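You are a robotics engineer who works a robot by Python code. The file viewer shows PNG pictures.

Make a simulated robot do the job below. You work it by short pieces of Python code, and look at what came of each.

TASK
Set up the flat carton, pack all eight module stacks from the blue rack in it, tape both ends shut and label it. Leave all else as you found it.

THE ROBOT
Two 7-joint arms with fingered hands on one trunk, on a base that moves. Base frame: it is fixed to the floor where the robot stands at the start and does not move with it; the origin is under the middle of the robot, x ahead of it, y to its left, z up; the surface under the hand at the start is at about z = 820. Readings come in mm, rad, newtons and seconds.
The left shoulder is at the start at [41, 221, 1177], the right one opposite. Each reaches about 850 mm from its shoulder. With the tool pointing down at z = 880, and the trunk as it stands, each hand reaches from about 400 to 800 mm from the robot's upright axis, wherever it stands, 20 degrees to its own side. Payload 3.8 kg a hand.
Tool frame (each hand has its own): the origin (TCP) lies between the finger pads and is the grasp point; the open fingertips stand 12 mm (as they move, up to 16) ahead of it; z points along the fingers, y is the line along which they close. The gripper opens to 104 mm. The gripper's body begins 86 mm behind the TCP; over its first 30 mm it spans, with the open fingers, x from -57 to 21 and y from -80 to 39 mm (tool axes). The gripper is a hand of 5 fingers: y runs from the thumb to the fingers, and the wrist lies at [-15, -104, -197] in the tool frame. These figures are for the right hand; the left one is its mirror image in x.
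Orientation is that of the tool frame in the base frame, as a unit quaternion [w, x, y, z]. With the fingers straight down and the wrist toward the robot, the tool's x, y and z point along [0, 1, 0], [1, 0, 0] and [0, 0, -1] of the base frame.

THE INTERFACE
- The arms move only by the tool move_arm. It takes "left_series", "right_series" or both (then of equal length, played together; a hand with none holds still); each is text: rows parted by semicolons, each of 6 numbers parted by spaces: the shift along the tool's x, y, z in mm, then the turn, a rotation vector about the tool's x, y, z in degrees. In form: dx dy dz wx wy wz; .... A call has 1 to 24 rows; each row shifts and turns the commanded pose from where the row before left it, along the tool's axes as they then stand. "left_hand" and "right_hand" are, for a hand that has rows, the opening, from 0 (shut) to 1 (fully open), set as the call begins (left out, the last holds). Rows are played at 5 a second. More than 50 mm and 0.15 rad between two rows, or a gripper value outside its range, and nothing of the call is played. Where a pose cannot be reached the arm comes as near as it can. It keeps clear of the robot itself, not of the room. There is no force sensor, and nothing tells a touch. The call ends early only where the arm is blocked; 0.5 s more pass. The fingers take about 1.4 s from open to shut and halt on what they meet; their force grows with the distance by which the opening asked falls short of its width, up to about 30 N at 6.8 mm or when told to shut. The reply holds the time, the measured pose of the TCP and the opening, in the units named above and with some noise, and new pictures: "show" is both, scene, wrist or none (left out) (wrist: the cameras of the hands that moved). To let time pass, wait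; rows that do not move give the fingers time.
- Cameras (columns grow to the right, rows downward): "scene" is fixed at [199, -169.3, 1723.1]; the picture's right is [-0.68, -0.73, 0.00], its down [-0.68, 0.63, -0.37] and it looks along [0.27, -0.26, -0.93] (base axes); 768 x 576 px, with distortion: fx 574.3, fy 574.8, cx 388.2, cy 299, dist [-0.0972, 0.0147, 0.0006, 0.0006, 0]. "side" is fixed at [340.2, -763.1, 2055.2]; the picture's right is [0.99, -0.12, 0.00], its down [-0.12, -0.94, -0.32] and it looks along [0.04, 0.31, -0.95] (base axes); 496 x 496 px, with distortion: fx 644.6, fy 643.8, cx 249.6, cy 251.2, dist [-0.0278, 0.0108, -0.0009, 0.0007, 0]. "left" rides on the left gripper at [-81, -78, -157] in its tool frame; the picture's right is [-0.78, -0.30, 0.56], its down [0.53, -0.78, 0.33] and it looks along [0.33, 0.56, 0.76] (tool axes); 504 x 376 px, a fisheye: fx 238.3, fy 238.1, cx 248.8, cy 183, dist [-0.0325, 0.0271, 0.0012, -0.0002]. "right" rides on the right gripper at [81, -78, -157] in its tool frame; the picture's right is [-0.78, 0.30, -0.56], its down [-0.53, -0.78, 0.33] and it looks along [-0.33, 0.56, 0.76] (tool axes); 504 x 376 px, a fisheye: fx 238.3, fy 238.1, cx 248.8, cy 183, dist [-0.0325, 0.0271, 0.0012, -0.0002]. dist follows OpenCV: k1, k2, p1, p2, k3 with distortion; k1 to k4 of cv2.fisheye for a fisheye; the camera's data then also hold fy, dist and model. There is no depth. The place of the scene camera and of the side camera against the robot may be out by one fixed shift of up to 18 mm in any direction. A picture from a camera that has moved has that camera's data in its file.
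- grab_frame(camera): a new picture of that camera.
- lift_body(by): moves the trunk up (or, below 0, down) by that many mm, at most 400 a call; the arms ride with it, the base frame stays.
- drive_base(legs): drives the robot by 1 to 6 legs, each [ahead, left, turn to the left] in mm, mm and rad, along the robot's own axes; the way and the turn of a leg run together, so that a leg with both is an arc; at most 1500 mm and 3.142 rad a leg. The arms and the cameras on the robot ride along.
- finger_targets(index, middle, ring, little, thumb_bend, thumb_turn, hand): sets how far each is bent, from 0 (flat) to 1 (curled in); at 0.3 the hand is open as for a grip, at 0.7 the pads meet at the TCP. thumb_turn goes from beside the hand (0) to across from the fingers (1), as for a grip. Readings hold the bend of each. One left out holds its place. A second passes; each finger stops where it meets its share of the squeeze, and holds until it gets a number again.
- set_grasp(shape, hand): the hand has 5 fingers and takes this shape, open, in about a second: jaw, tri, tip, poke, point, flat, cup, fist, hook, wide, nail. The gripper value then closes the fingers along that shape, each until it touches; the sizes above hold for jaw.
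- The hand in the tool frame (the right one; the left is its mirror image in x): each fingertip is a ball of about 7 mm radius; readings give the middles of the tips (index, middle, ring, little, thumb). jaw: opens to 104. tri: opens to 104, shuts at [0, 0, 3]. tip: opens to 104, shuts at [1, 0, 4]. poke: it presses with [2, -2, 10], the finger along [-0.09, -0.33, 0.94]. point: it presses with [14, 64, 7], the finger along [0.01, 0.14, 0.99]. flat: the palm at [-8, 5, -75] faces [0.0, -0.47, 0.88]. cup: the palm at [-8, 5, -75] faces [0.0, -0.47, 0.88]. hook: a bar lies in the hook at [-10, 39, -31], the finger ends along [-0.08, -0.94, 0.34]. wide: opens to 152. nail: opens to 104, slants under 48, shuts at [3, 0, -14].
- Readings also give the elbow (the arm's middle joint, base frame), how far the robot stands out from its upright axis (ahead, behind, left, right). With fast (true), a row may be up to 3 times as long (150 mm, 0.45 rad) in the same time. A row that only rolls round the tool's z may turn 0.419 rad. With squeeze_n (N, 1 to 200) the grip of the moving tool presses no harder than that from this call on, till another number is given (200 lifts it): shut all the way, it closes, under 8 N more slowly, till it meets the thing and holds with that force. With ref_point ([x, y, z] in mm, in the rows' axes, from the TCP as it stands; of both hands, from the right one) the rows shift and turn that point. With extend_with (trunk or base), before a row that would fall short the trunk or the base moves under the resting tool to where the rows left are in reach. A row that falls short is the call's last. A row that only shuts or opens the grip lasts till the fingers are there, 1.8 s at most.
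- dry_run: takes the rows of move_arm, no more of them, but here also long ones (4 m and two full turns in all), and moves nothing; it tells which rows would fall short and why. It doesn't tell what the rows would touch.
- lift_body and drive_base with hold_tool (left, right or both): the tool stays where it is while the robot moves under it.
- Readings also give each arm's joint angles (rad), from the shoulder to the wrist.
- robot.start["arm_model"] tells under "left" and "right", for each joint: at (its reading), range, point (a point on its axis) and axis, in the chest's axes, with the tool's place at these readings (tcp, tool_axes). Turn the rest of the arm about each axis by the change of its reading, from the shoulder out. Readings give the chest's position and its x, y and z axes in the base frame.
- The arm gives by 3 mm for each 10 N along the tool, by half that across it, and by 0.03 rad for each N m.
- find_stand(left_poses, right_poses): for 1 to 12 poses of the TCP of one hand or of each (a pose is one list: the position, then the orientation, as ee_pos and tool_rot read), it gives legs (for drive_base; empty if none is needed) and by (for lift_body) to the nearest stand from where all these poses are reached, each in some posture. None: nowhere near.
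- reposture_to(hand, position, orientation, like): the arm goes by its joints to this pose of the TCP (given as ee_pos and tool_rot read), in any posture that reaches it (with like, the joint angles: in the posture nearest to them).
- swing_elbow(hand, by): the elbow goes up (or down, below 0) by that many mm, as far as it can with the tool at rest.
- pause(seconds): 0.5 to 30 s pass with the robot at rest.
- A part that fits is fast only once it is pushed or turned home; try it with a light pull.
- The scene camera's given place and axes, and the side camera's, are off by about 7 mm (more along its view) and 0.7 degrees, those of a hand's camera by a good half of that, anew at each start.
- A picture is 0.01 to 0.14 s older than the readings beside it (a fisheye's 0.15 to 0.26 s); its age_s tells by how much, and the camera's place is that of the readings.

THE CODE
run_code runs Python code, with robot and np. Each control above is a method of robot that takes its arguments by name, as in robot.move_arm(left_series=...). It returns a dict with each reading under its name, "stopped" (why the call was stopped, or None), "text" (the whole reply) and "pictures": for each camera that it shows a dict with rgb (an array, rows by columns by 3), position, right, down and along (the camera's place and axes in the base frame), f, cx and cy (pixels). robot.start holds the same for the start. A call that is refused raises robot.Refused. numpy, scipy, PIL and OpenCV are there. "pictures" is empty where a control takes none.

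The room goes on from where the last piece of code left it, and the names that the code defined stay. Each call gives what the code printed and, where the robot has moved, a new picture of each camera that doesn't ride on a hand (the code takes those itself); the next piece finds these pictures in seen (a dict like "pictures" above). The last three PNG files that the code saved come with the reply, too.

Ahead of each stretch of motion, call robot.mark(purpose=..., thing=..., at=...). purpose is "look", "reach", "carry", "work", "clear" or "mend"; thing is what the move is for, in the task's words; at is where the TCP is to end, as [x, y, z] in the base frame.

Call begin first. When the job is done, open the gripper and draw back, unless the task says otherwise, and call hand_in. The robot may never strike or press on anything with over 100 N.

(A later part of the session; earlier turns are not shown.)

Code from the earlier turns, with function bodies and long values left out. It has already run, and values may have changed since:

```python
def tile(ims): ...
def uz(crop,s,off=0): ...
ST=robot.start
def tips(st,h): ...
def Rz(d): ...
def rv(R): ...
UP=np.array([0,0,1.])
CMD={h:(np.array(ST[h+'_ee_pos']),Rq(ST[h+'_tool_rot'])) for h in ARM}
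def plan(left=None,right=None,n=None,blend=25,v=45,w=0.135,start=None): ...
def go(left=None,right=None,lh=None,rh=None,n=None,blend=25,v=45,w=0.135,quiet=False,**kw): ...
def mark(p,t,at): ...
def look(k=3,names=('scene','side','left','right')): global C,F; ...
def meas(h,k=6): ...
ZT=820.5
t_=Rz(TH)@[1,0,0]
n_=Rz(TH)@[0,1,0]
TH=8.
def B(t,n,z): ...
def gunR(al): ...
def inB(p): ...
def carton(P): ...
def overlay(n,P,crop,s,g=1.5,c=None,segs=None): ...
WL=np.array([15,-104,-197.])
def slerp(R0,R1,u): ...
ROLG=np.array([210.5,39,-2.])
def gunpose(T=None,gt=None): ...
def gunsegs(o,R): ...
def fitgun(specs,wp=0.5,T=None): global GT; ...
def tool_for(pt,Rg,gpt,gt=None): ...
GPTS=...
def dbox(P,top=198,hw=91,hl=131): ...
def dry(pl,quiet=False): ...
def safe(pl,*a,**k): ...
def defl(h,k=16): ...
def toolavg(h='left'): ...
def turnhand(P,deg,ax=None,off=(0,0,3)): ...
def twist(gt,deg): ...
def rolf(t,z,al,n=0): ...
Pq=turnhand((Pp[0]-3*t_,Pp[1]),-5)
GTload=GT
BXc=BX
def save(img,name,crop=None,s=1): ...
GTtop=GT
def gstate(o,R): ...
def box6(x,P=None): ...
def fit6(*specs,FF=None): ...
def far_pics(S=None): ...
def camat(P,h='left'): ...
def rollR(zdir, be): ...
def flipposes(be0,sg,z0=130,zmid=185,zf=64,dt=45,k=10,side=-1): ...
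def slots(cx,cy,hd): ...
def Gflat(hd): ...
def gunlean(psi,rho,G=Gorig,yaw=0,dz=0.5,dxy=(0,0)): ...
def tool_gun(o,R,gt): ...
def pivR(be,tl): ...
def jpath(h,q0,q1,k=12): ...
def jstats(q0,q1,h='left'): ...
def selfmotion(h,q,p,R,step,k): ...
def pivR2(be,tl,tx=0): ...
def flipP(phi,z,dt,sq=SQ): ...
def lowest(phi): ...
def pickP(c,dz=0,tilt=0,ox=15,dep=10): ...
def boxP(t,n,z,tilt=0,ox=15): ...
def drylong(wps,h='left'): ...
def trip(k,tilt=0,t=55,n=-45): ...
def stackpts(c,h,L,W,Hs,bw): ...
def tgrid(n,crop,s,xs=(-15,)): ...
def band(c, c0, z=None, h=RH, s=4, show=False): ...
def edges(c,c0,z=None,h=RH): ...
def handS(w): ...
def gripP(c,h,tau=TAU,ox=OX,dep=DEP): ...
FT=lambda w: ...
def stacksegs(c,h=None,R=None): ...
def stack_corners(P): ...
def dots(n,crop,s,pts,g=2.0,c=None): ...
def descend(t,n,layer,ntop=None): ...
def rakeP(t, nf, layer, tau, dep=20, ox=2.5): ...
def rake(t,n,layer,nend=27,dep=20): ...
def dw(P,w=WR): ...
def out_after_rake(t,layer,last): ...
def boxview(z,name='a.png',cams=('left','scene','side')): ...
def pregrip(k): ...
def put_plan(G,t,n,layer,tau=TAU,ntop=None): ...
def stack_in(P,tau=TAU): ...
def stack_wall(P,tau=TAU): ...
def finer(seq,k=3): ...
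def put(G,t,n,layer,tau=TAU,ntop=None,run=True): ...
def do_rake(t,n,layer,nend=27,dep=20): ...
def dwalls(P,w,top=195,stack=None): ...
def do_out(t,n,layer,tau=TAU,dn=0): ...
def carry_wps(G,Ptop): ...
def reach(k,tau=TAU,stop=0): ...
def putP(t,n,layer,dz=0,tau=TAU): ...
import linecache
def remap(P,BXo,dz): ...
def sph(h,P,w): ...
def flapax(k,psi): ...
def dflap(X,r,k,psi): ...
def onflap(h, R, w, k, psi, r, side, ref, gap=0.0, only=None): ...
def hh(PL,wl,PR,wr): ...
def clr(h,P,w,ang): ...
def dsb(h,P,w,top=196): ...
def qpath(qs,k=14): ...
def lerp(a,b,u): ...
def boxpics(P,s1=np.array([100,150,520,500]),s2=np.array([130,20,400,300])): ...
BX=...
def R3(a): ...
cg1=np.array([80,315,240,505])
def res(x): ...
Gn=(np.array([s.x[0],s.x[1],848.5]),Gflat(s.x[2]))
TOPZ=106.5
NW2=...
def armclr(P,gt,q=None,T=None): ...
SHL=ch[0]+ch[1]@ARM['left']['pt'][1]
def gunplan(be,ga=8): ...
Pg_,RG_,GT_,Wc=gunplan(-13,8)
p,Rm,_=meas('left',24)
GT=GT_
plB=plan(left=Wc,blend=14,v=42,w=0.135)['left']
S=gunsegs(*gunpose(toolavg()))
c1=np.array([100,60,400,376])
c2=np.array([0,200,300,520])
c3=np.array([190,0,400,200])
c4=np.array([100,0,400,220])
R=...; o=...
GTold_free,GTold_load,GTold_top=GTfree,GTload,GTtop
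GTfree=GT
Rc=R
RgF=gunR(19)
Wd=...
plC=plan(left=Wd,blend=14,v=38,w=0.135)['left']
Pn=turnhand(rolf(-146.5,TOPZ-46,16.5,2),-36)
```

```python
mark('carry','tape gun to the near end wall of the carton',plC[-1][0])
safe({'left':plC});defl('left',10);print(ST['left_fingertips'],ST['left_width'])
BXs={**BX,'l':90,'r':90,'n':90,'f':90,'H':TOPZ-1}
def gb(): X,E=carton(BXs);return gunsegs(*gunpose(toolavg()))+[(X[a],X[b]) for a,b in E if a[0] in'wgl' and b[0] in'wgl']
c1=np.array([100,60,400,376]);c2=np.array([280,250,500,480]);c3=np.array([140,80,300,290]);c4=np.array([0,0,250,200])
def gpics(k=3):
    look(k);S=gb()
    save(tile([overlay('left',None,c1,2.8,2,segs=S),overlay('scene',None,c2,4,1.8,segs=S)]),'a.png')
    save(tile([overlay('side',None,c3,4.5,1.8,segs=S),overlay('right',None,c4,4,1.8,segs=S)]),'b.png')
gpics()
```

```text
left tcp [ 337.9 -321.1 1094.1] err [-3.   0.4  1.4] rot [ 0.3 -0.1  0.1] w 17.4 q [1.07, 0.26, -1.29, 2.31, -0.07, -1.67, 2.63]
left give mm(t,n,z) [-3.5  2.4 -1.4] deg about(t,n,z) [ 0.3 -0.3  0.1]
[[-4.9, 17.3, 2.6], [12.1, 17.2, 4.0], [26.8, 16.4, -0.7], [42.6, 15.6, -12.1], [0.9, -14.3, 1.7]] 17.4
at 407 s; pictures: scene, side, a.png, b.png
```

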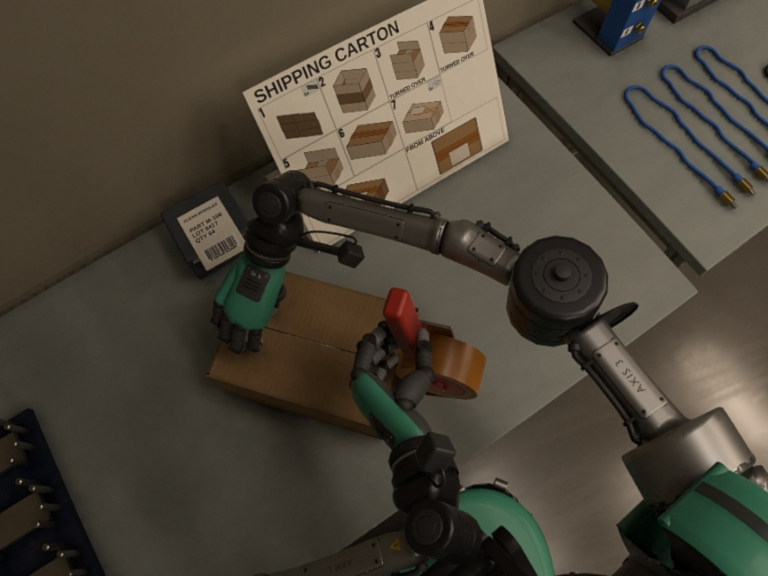

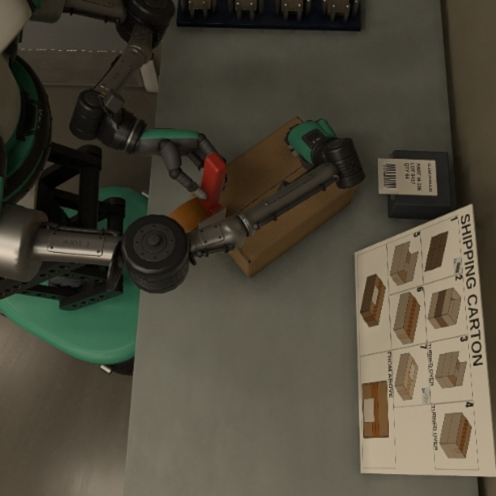

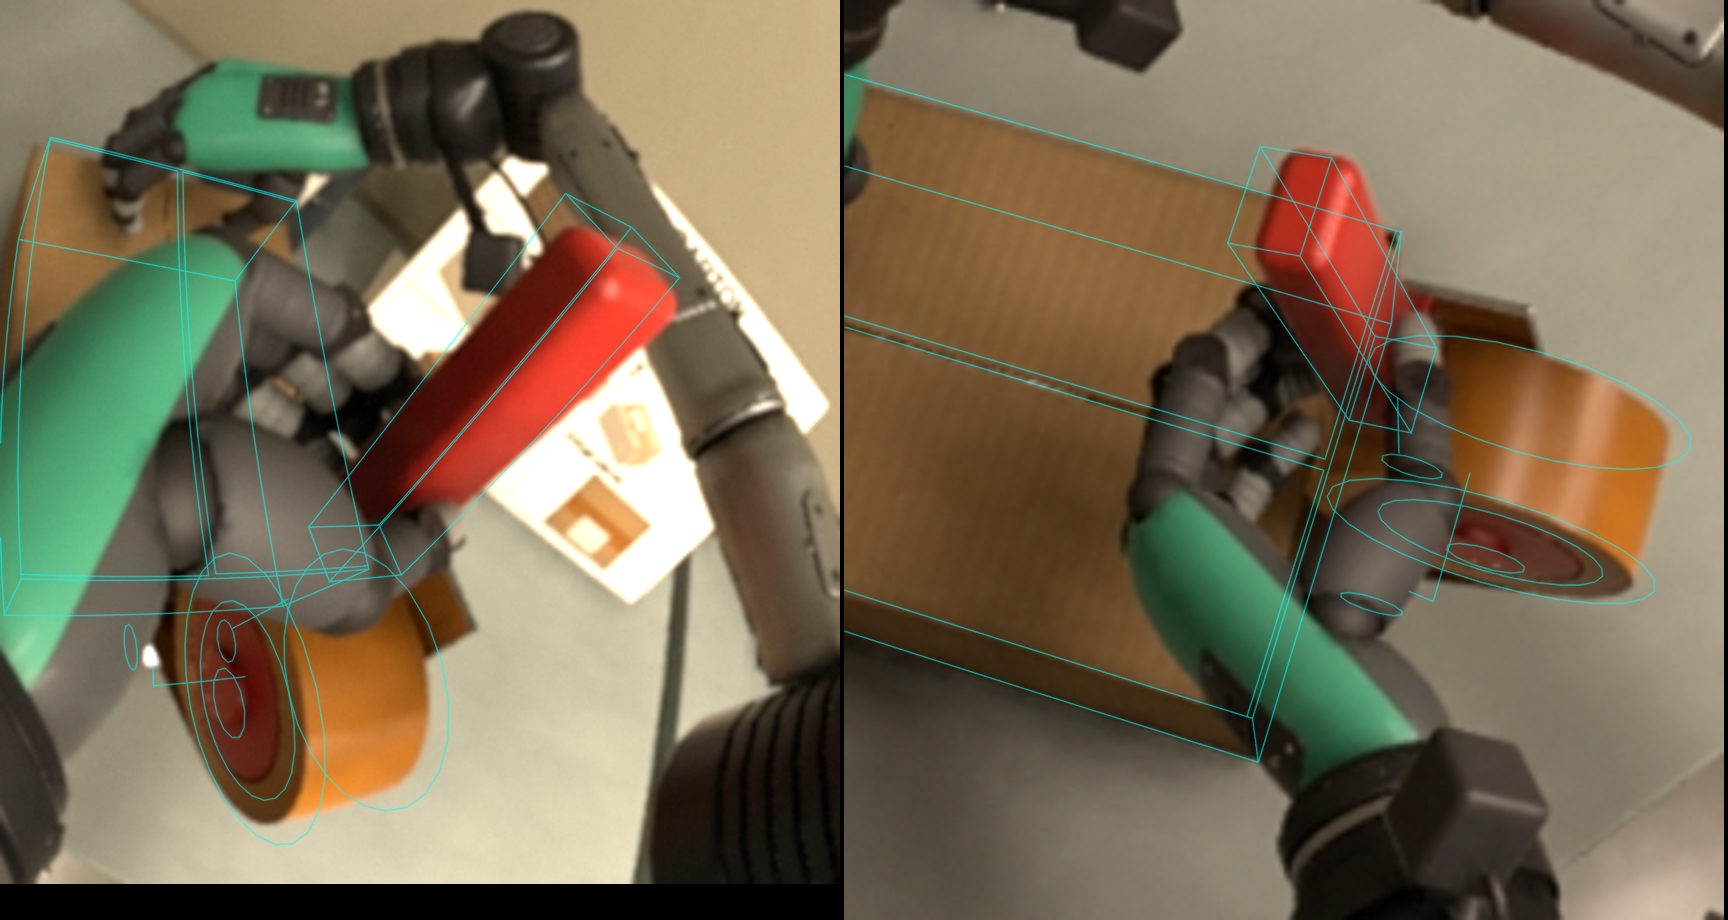

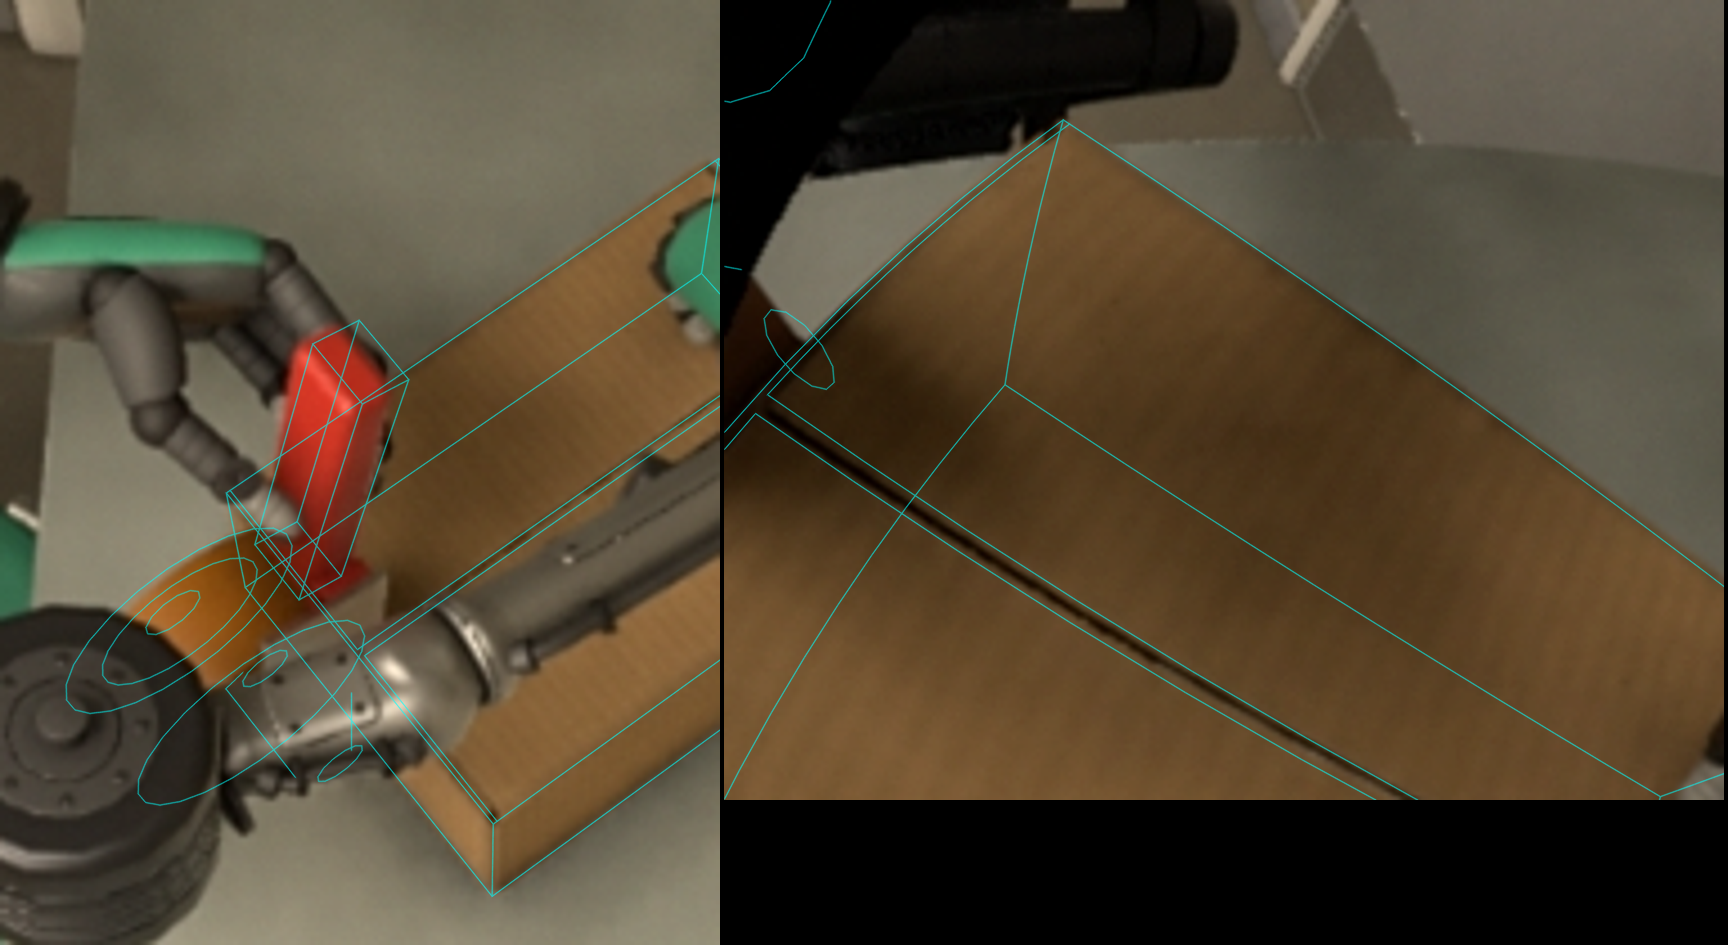

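```python
o,R=fitgun([('left',uz(c1,2.8,0),{'knob':(222,688),'tail':(622,264)}),('scene',uz(c2,4,844),{'tail':(1306,203),'knob':(1472,553)}),('side',uz(c3,4.5,0),{'tail':(343,365)})],wp=0.3,T=toolavg())
gstate(o,R);print('vs free',np.degrees(rv(GTfree[1].T@GT[1])))
S=gb();save(tile([overlay('left',None,c1,2.8,2,segs=S),overlay('scene',None,c2,4,1.8,segs=S)]),'a.png')
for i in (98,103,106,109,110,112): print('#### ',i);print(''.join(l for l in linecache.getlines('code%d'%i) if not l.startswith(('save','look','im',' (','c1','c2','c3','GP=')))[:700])
```

```text
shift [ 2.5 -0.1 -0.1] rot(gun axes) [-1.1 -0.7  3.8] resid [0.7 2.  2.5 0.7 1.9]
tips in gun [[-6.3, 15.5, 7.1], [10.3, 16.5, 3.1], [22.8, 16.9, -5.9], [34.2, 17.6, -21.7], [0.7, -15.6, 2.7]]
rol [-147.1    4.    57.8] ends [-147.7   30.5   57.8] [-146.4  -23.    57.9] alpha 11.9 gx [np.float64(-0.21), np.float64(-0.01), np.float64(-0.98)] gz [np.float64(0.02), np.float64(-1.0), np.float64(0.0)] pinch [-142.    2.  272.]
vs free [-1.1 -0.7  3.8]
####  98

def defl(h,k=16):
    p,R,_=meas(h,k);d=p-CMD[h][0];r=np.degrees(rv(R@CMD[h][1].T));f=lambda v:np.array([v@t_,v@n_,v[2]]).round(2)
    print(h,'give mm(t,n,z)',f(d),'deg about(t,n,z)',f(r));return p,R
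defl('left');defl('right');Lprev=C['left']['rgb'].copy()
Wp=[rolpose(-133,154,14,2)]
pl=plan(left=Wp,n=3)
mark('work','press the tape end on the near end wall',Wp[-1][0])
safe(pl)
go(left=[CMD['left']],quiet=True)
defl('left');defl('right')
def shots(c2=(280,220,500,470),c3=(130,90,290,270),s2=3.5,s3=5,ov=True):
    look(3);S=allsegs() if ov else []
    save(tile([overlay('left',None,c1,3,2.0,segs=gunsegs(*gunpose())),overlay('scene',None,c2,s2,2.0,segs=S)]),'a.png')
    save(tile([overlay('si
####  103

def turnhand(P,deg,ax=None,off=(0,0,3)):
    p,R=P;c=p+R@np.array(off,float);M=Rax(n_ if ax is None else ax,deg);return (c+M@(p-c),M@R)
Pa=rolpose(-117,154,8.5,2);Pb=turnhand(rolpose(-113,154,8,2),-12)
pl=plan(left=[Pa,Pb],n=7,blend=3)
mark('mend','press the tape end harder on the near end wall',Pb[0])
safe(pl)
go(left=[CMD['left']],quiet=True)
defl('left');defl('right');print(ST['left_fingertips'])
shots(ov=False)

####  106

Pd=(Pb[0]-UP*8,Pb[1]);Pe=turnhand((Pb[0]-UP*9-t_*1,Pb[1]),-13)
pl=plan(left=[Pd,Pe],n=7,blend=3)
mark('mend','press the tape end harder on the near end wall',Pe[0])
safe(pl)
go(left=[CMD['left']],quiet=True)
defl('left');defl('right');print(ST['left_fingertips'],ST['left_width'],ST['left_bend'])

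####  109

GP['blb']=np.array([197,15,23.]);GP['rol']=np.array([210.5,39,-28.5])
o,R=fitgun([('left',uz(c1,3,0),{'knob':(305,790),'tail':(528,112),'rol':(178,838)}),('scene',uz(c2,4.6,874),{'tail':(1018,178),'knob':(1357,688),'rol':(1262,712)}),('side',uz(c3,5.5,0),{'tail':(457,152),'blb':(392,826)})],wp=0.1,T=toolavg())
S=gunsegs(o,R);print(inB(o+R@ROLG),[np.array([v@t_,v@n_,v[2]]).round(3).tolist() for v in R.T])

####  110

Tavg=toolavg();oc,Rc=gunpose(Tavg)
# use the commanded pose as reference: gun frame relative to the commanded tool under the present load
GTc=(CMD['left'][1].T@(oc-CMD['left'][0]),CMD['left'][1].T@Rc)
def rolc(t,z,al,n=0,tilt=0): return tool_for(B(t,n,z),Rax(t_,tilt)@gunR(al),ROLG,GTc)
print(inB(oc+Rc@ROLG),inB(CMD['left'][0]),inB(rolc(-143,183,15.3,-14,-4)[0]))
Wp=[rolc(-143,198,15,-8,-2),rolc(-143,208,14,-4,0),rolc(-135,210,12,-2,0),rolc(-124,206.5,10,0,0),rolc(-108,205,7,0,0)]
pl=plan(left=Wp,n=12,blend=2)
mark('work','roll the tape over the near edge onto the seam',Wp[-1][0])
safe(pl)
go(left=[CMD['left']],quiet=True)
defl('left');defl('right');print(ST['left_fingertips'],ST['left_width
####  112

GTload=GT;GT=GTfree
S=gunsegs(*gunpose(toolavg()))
at 407 s; pictures: a.png
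```

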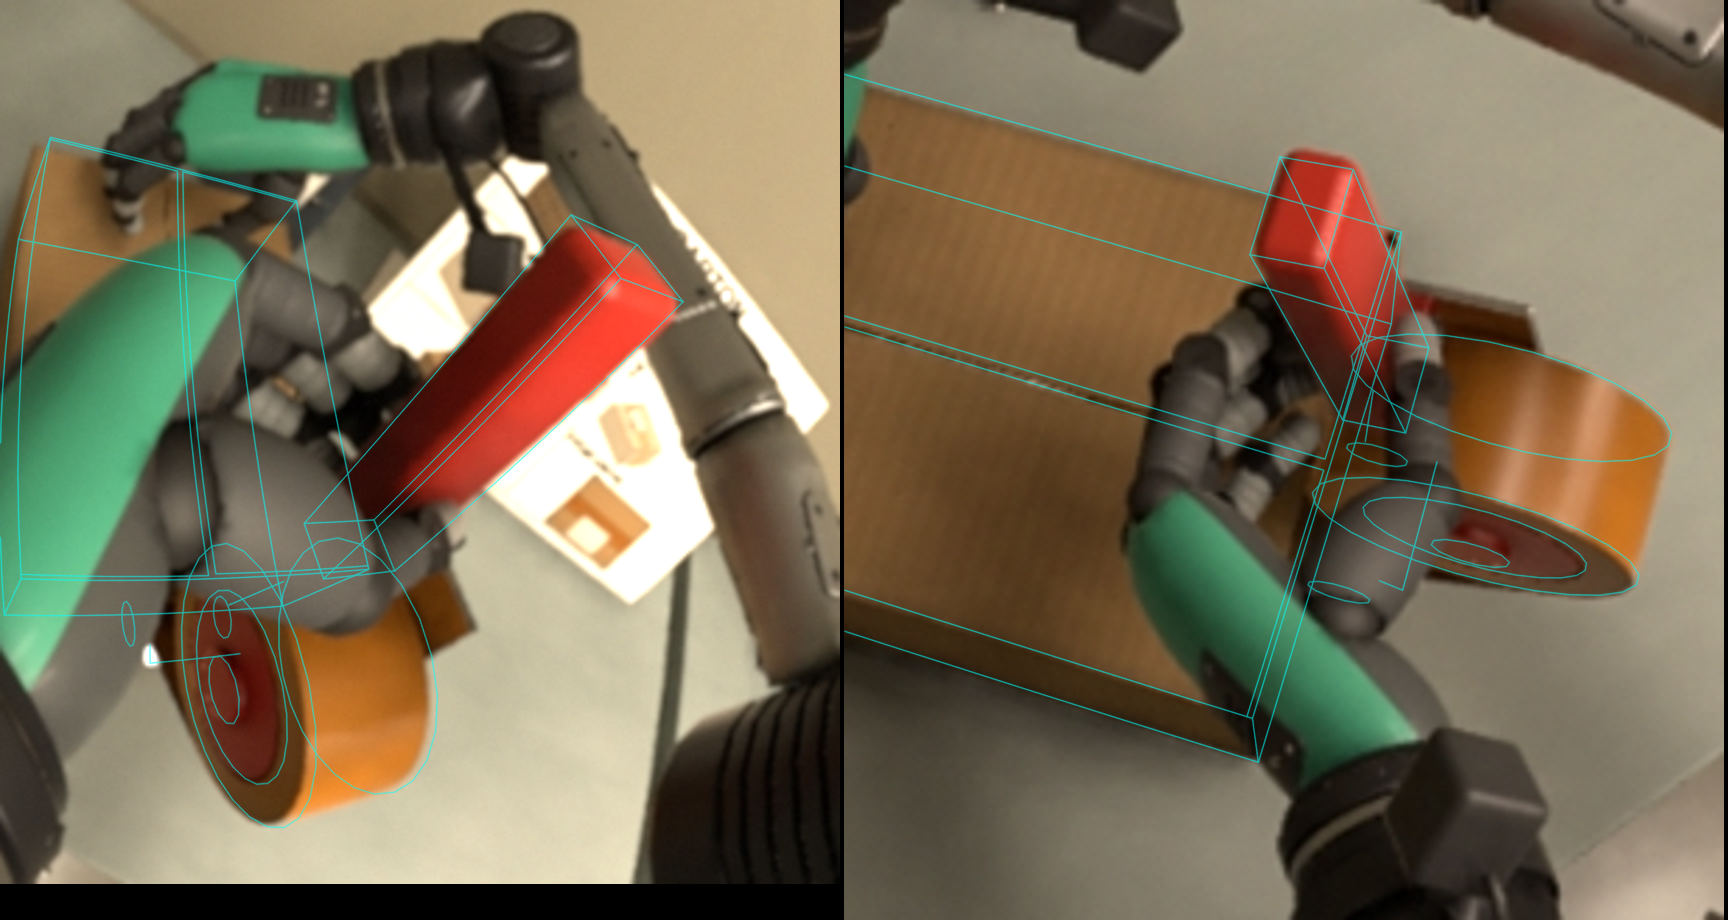

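```python
cl=CMD['left'];Pn=turnhand((cl[0]+t_*18-n_*3-UP*0.5,cl[1]),-36)
mark('work','press the tape end on the near end wall',Pn[0])
safe(plan(left=[Pn],n=7));go(left=[CMD['left']],quiet=True)
defl('left');defl('right',6);print(ST['left_fingertips'],ST['left_width'])
GTwall=GT;GT=twist(GTwall,-39)
gpics()
```

```text
left tcp [ 352.9 -314.5 1092.4] err [-4.6  0.9  0.3] rot [-0.2  0.9 -0.3] w 18.0 q [1.24, 0.34, -1.58, 2.26, -0.46, -1.59, 2.44]
left give mm(t,n,z) [-4.   1.4 -1.3] deg about(t,n,z) [ 0.1  0.7 -0.2]
right give mm(t,n,z) [1.4 1.9 7.4] deg about(t,n,z) [ 0.4 -0.4  0.1]
[[-2.4, 22.5, 4.0], [10.6, 12.7, 2.5], [26.8, 9.8, -1.4], [42.6, 15.6, -12.1], [-10.7, -10.0, 2.1]] 18.0
at 409 s; pictures: scene, side, a.png, b.png
```

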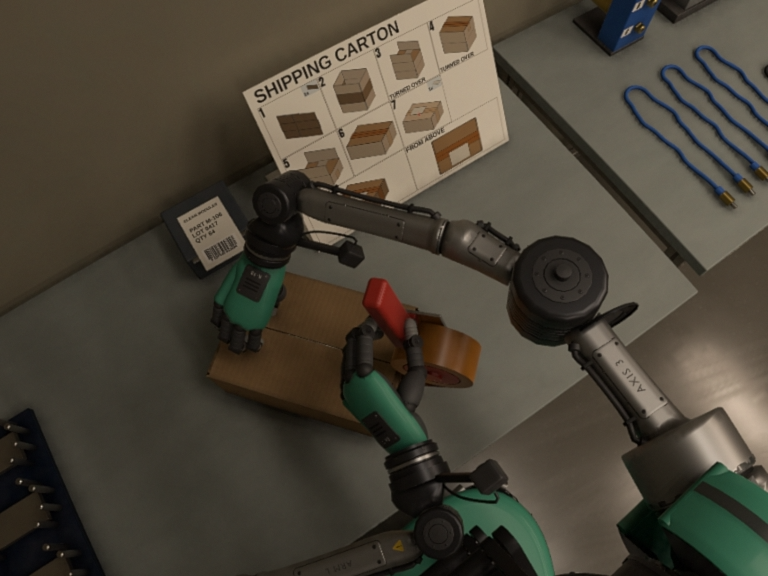

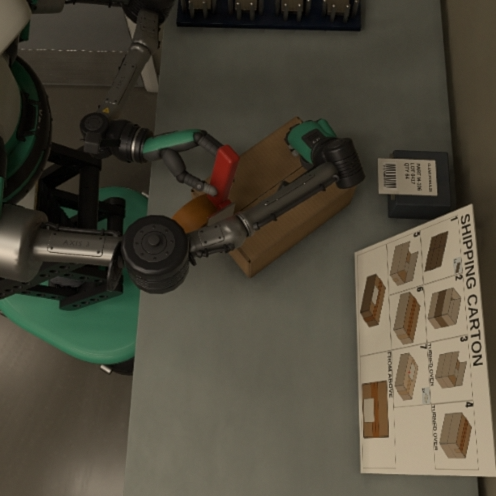

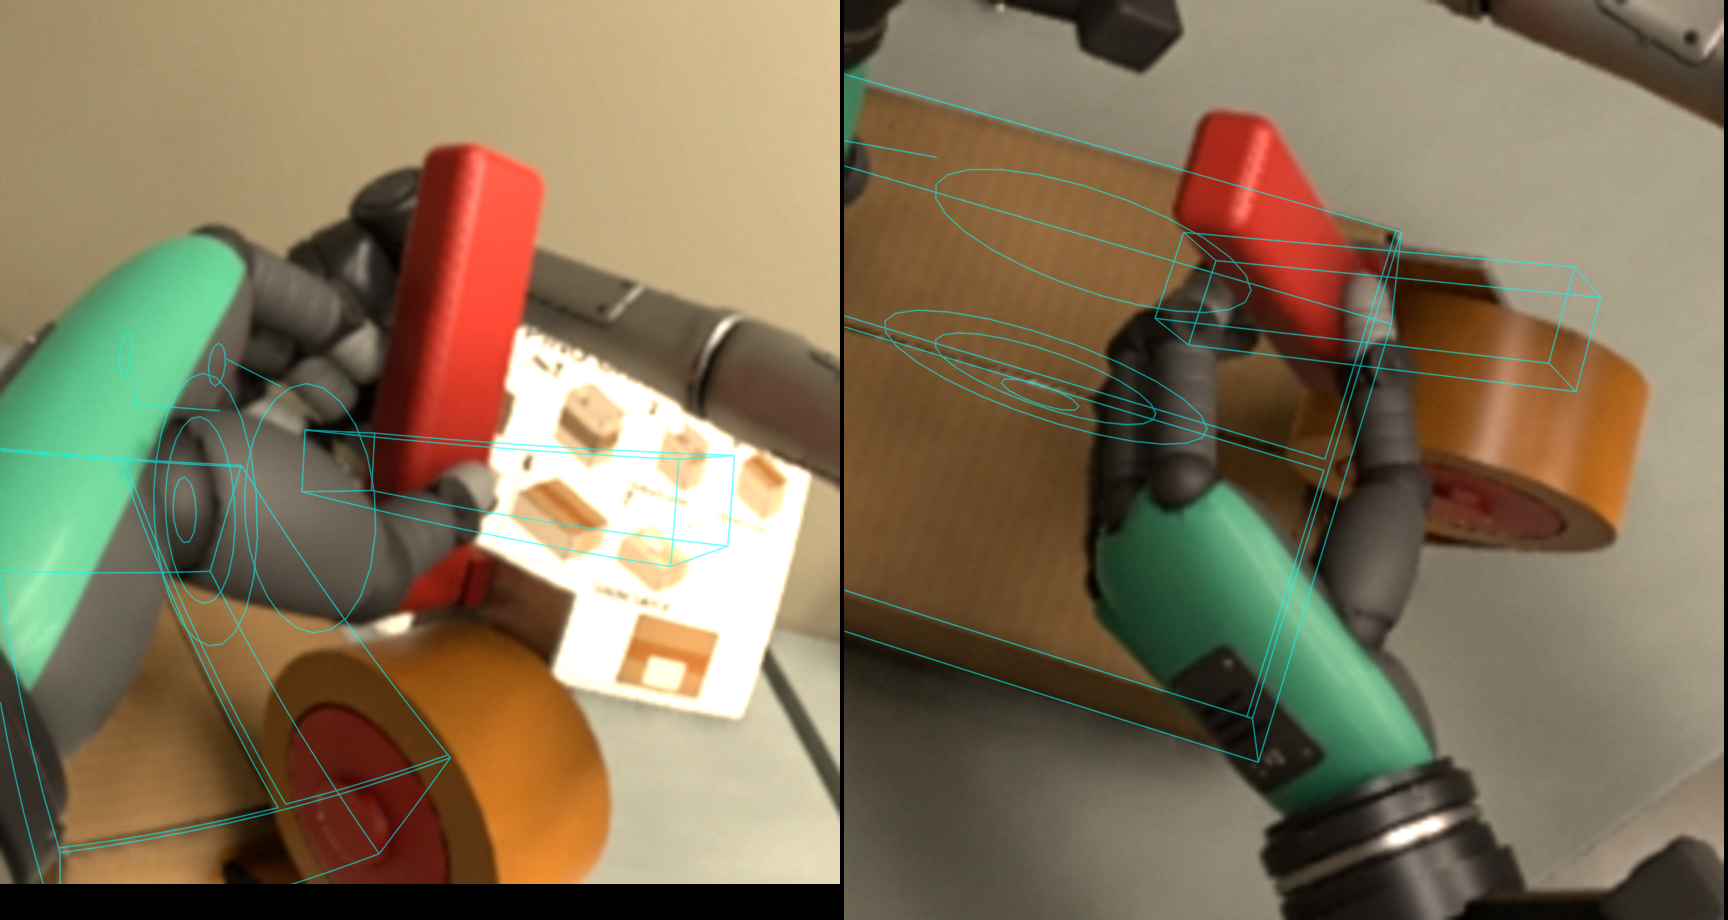

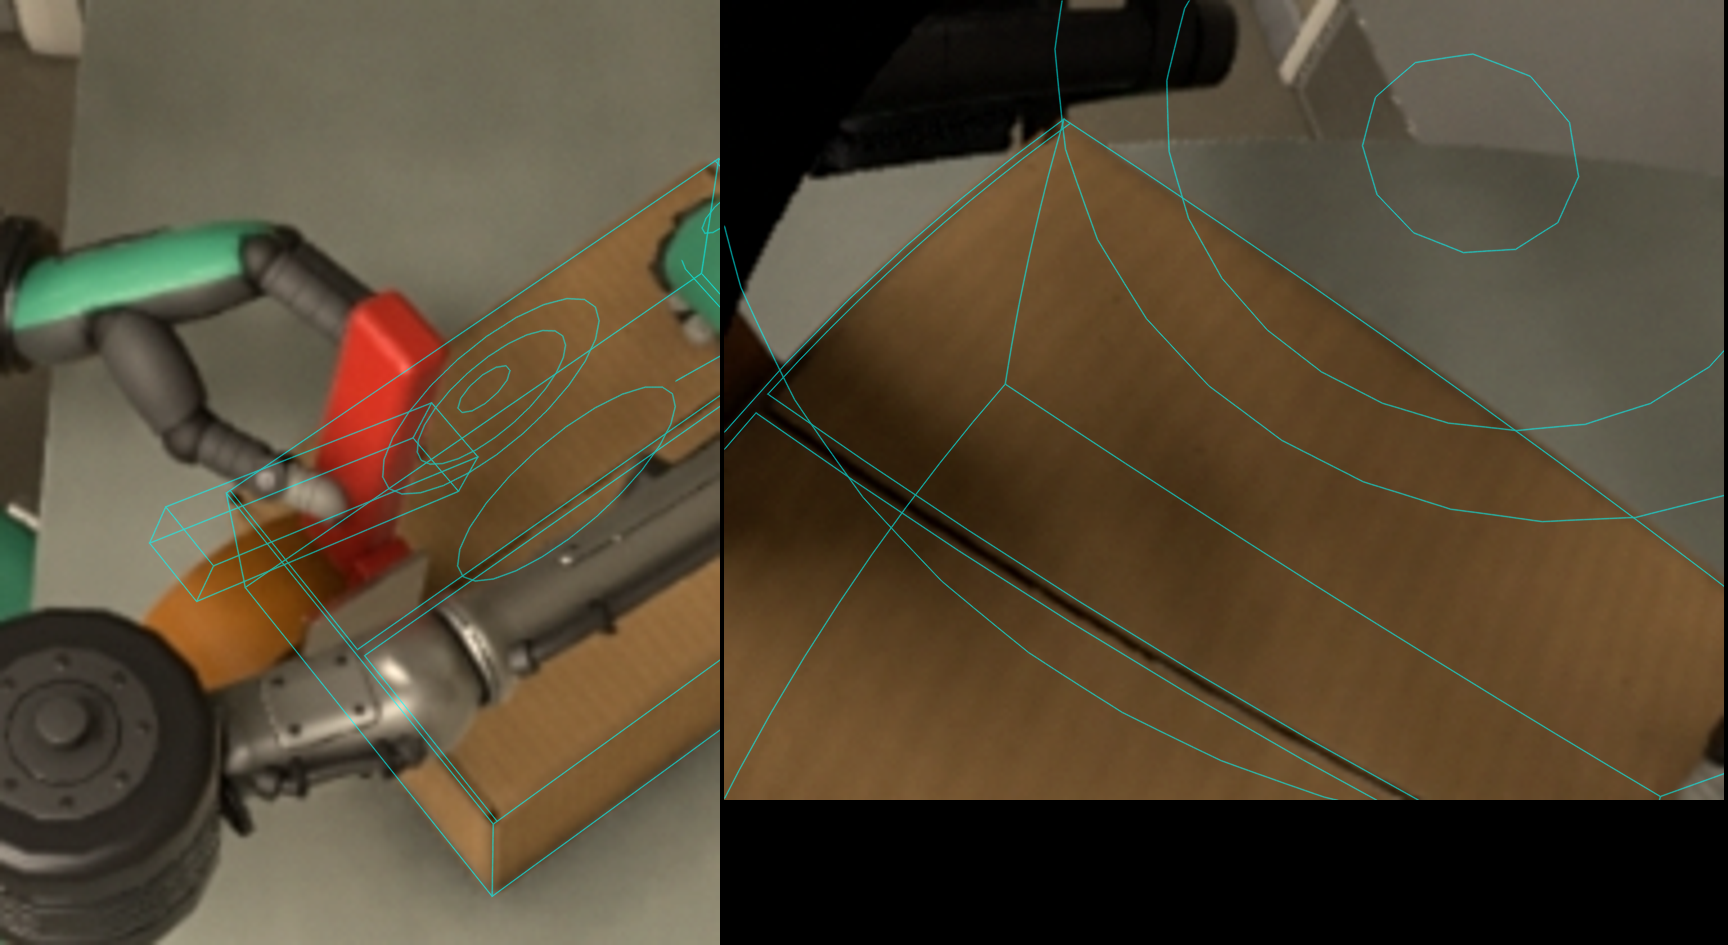

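```python
import inspect
GT=twist(GTwall,39)
gpics()
gstate(*gunpose(toolavg()))
print(c1,c2,c3,c4)
```

```text
rol [-144.    -2.9   58.1] ends [-144.2   23.6   57.7] [-143.7  -29.9   58.5] alpha 15.8 gx [np.float64(-0.27), np.float64(-0.02), np.float64(-0.96)] gz [np.float64(0.01), np.float64(-1.0), np.float64(0.02)] pinch [-124.   -1.  271.]
[100  60 400 376] [280 250 500 480] [140  80 300 290] [  0   0 250 200]
at 409 s; pictures: a.png, b.png
```

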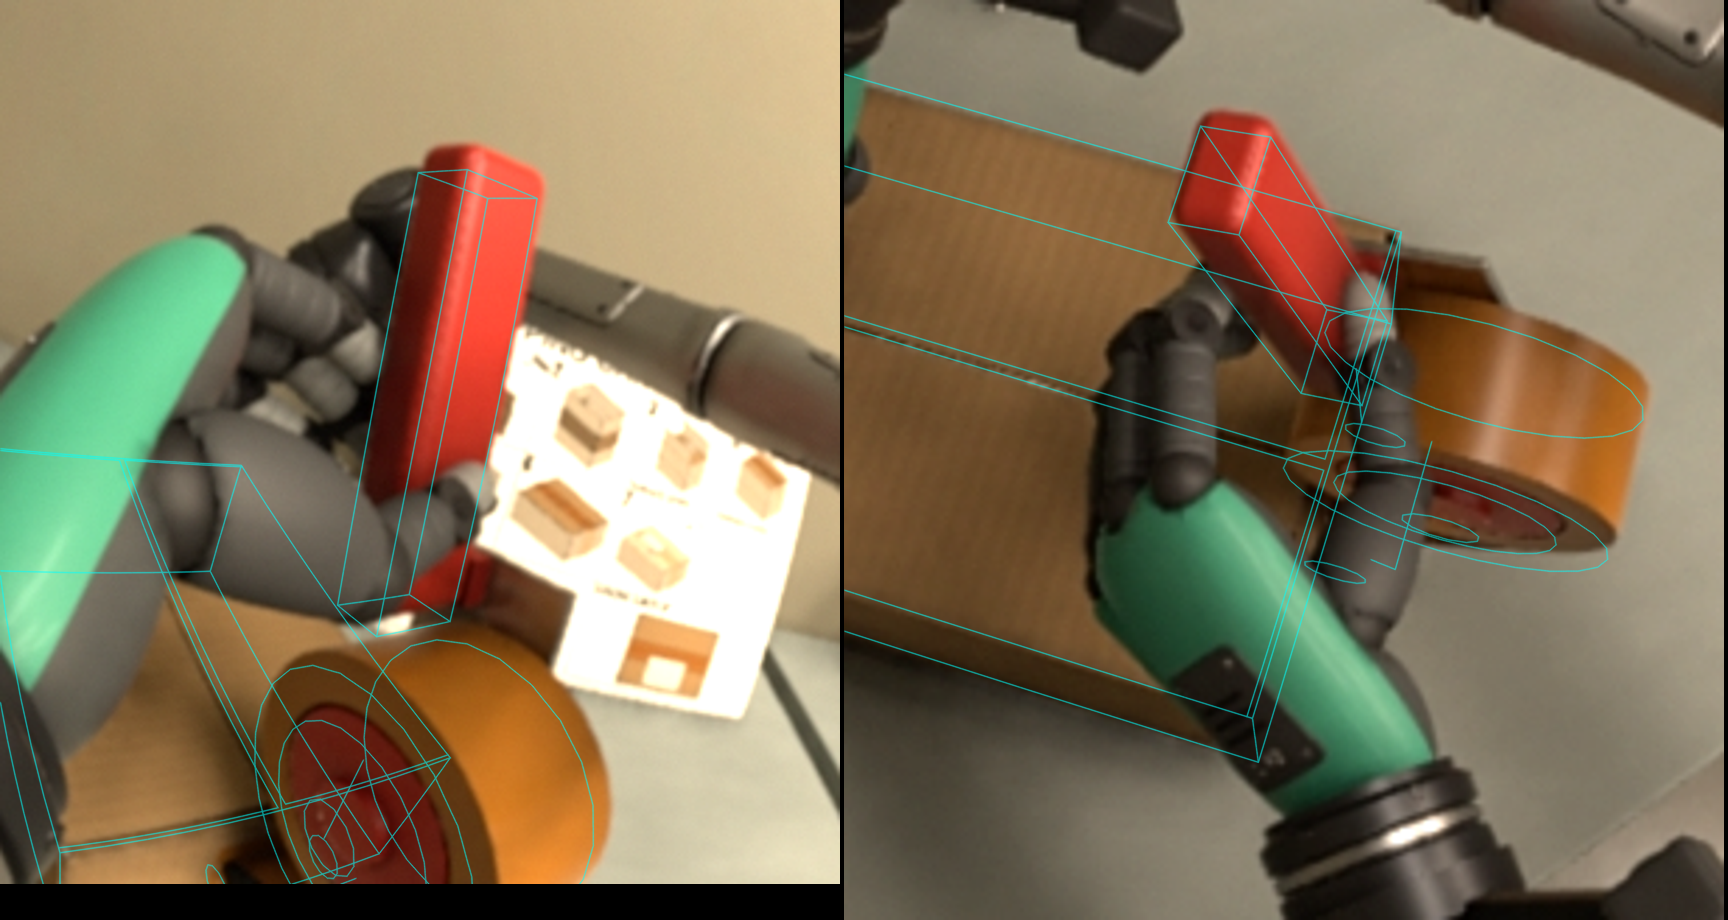

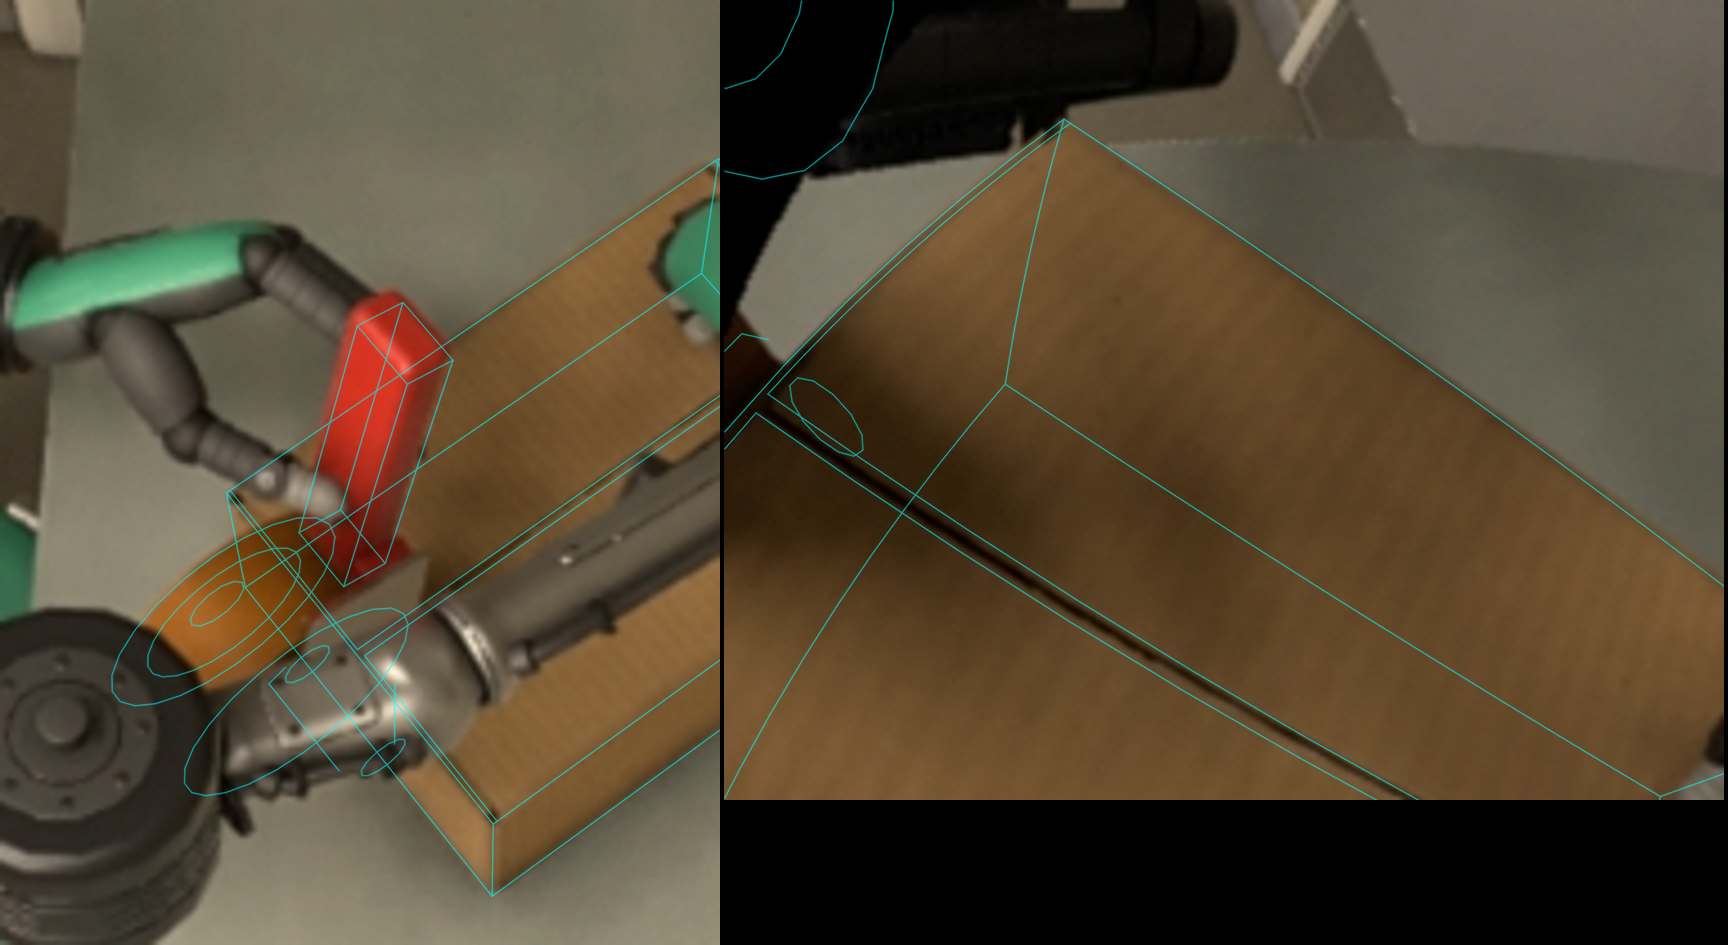

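```python
cc1=[160,250,340,376];cc2=[370,300,490,420]
save(tile([overlay('left',None,cc1,5,2.5,segs=[]),overlay('scene',None,cc2,7,2.2,segs=[])]),'a.png')
save(tile([overlay('right',None,[0,0,504,376],2,2.2,segs=[]),overlay('left',None,[0,0,504,376],1.7,2.0,segs=[])]),'b.png')
```

```text
at 409 s; pictures: a.png, b.png
```

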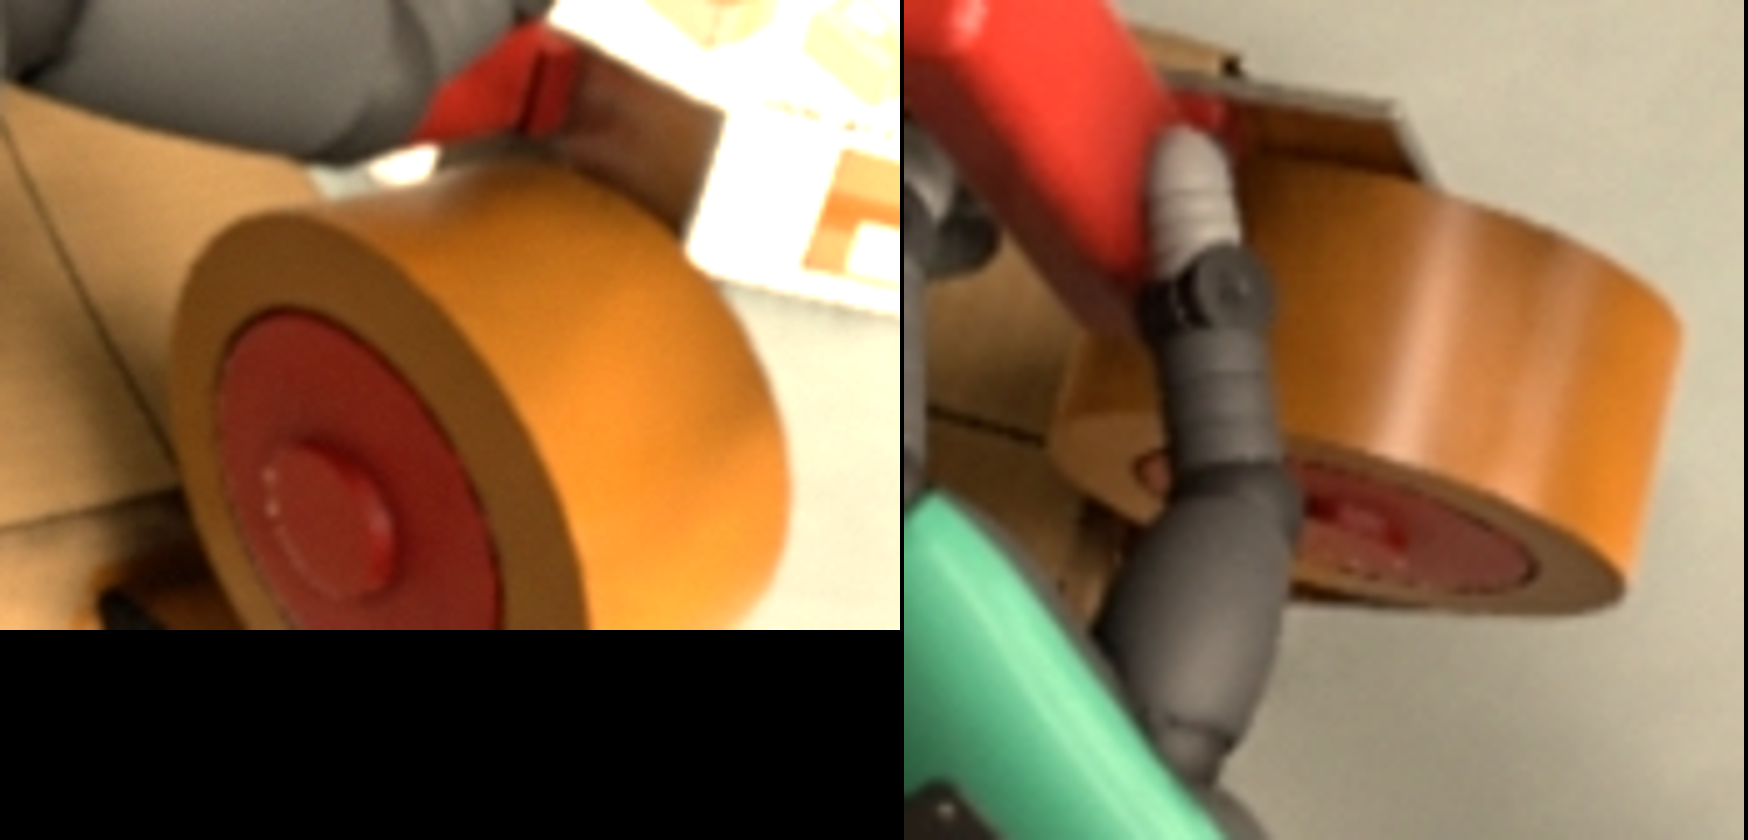

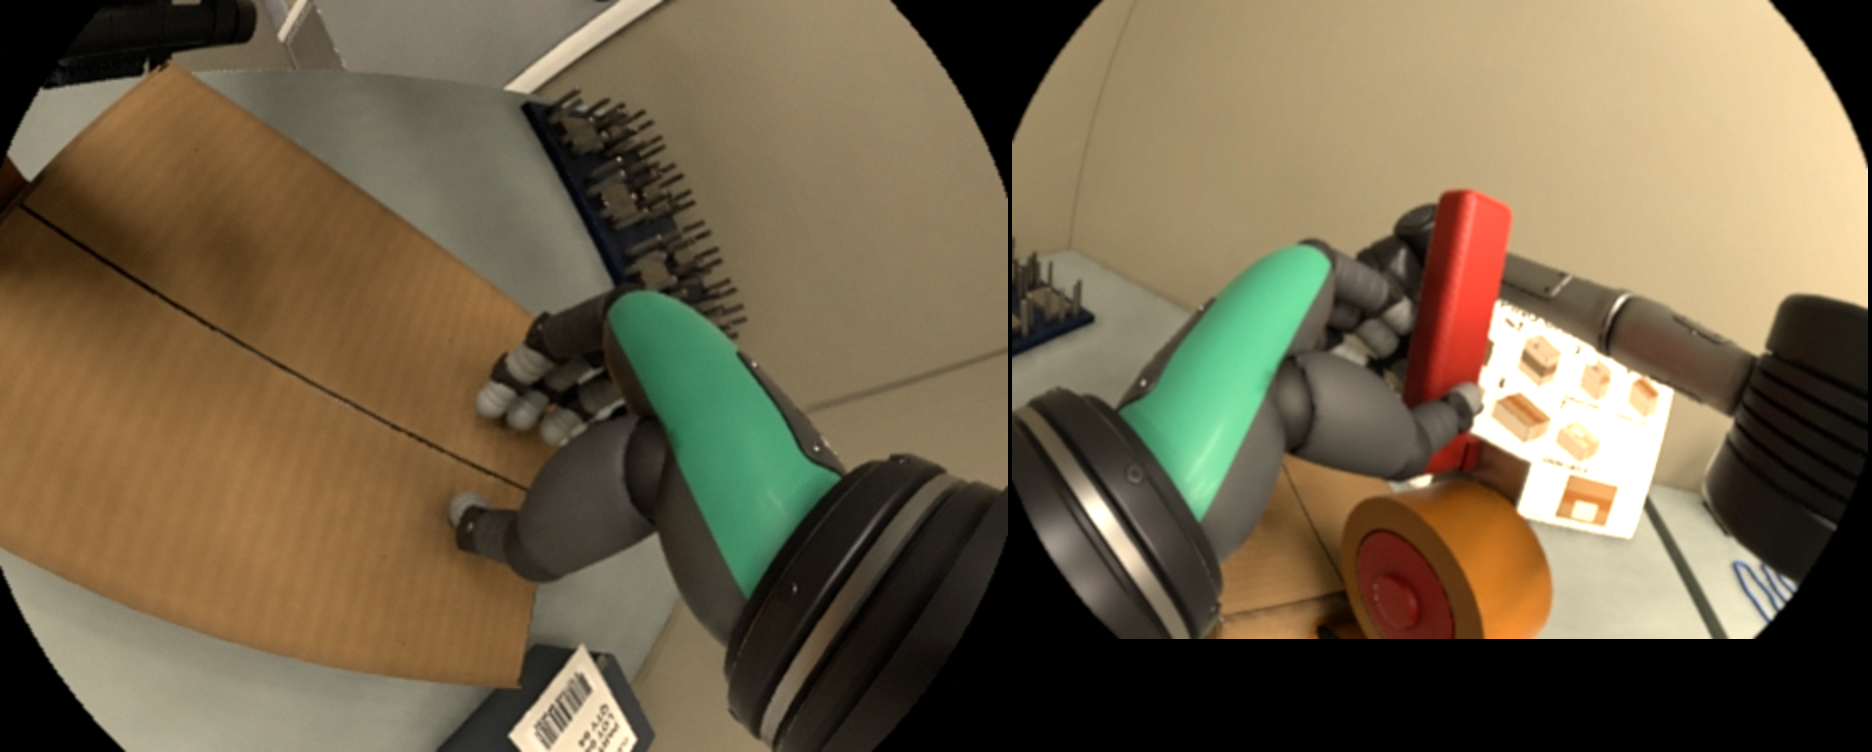

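```python
o,R=fitgun([('left',uz(cc1,5),{'knob':(318,522)}),('left',uz(c1,2.8),{'tail':(487,168)}),('scene',uz(cc2,7,904),{'knob':(1335,547)}),('scene',uz(c2,4,844),{'tail':(1228,168)}),('side',uz(c3,4.5),{'tail':(397,328)})],wp=0.3,T=toolavg())
gstate(o,R)
S=gb()
cc3=[160,336,240,376]
save(tile([overlay('left',None,cc3,11,4,segs=[]),overlay('left',None,cc3,11,4,segs=S)]),'c.png')
save(tile([overlay('left',None,c1,2.8,2,segs=S),overlay('scene',None,c2,4,1.8,segs=S)]),'a.png')
save(tile([overlay('side',None,c3,4.5,1.8,segs=S),overlay('right',None,[0,60,80,140],10,4,segs=S)]),'b.png')
```

```text
shift [-6.1 -1.4 -0.1] rot(gun axes) [-7.5 -0.5  1.4] resid [1.1 1.4 0.9 1.9 2.2]
tips in gun [[-9.7, 14.1, 7.8], [5.5, 15.4, 1.8], [17.7, 24.0, -6.1], [22.2, 38.4, -19.1], [5.0, -15.7, 2.7]]
rol [-138.9    0.8   63.9] ends [-142.5   27.1   64.2] [-135.2  -25.9   63.7] alpha 14.4 gx [np.float64(-0.25), np.float64(-0.02), np.float64(-0.97)] gz [np.float64(0.14), np.float64(-0.99), np.float64(-0.01)] pinch [-124.   -1.  277.]
at 409 s; pictures: c.png, a.png, b.png
```

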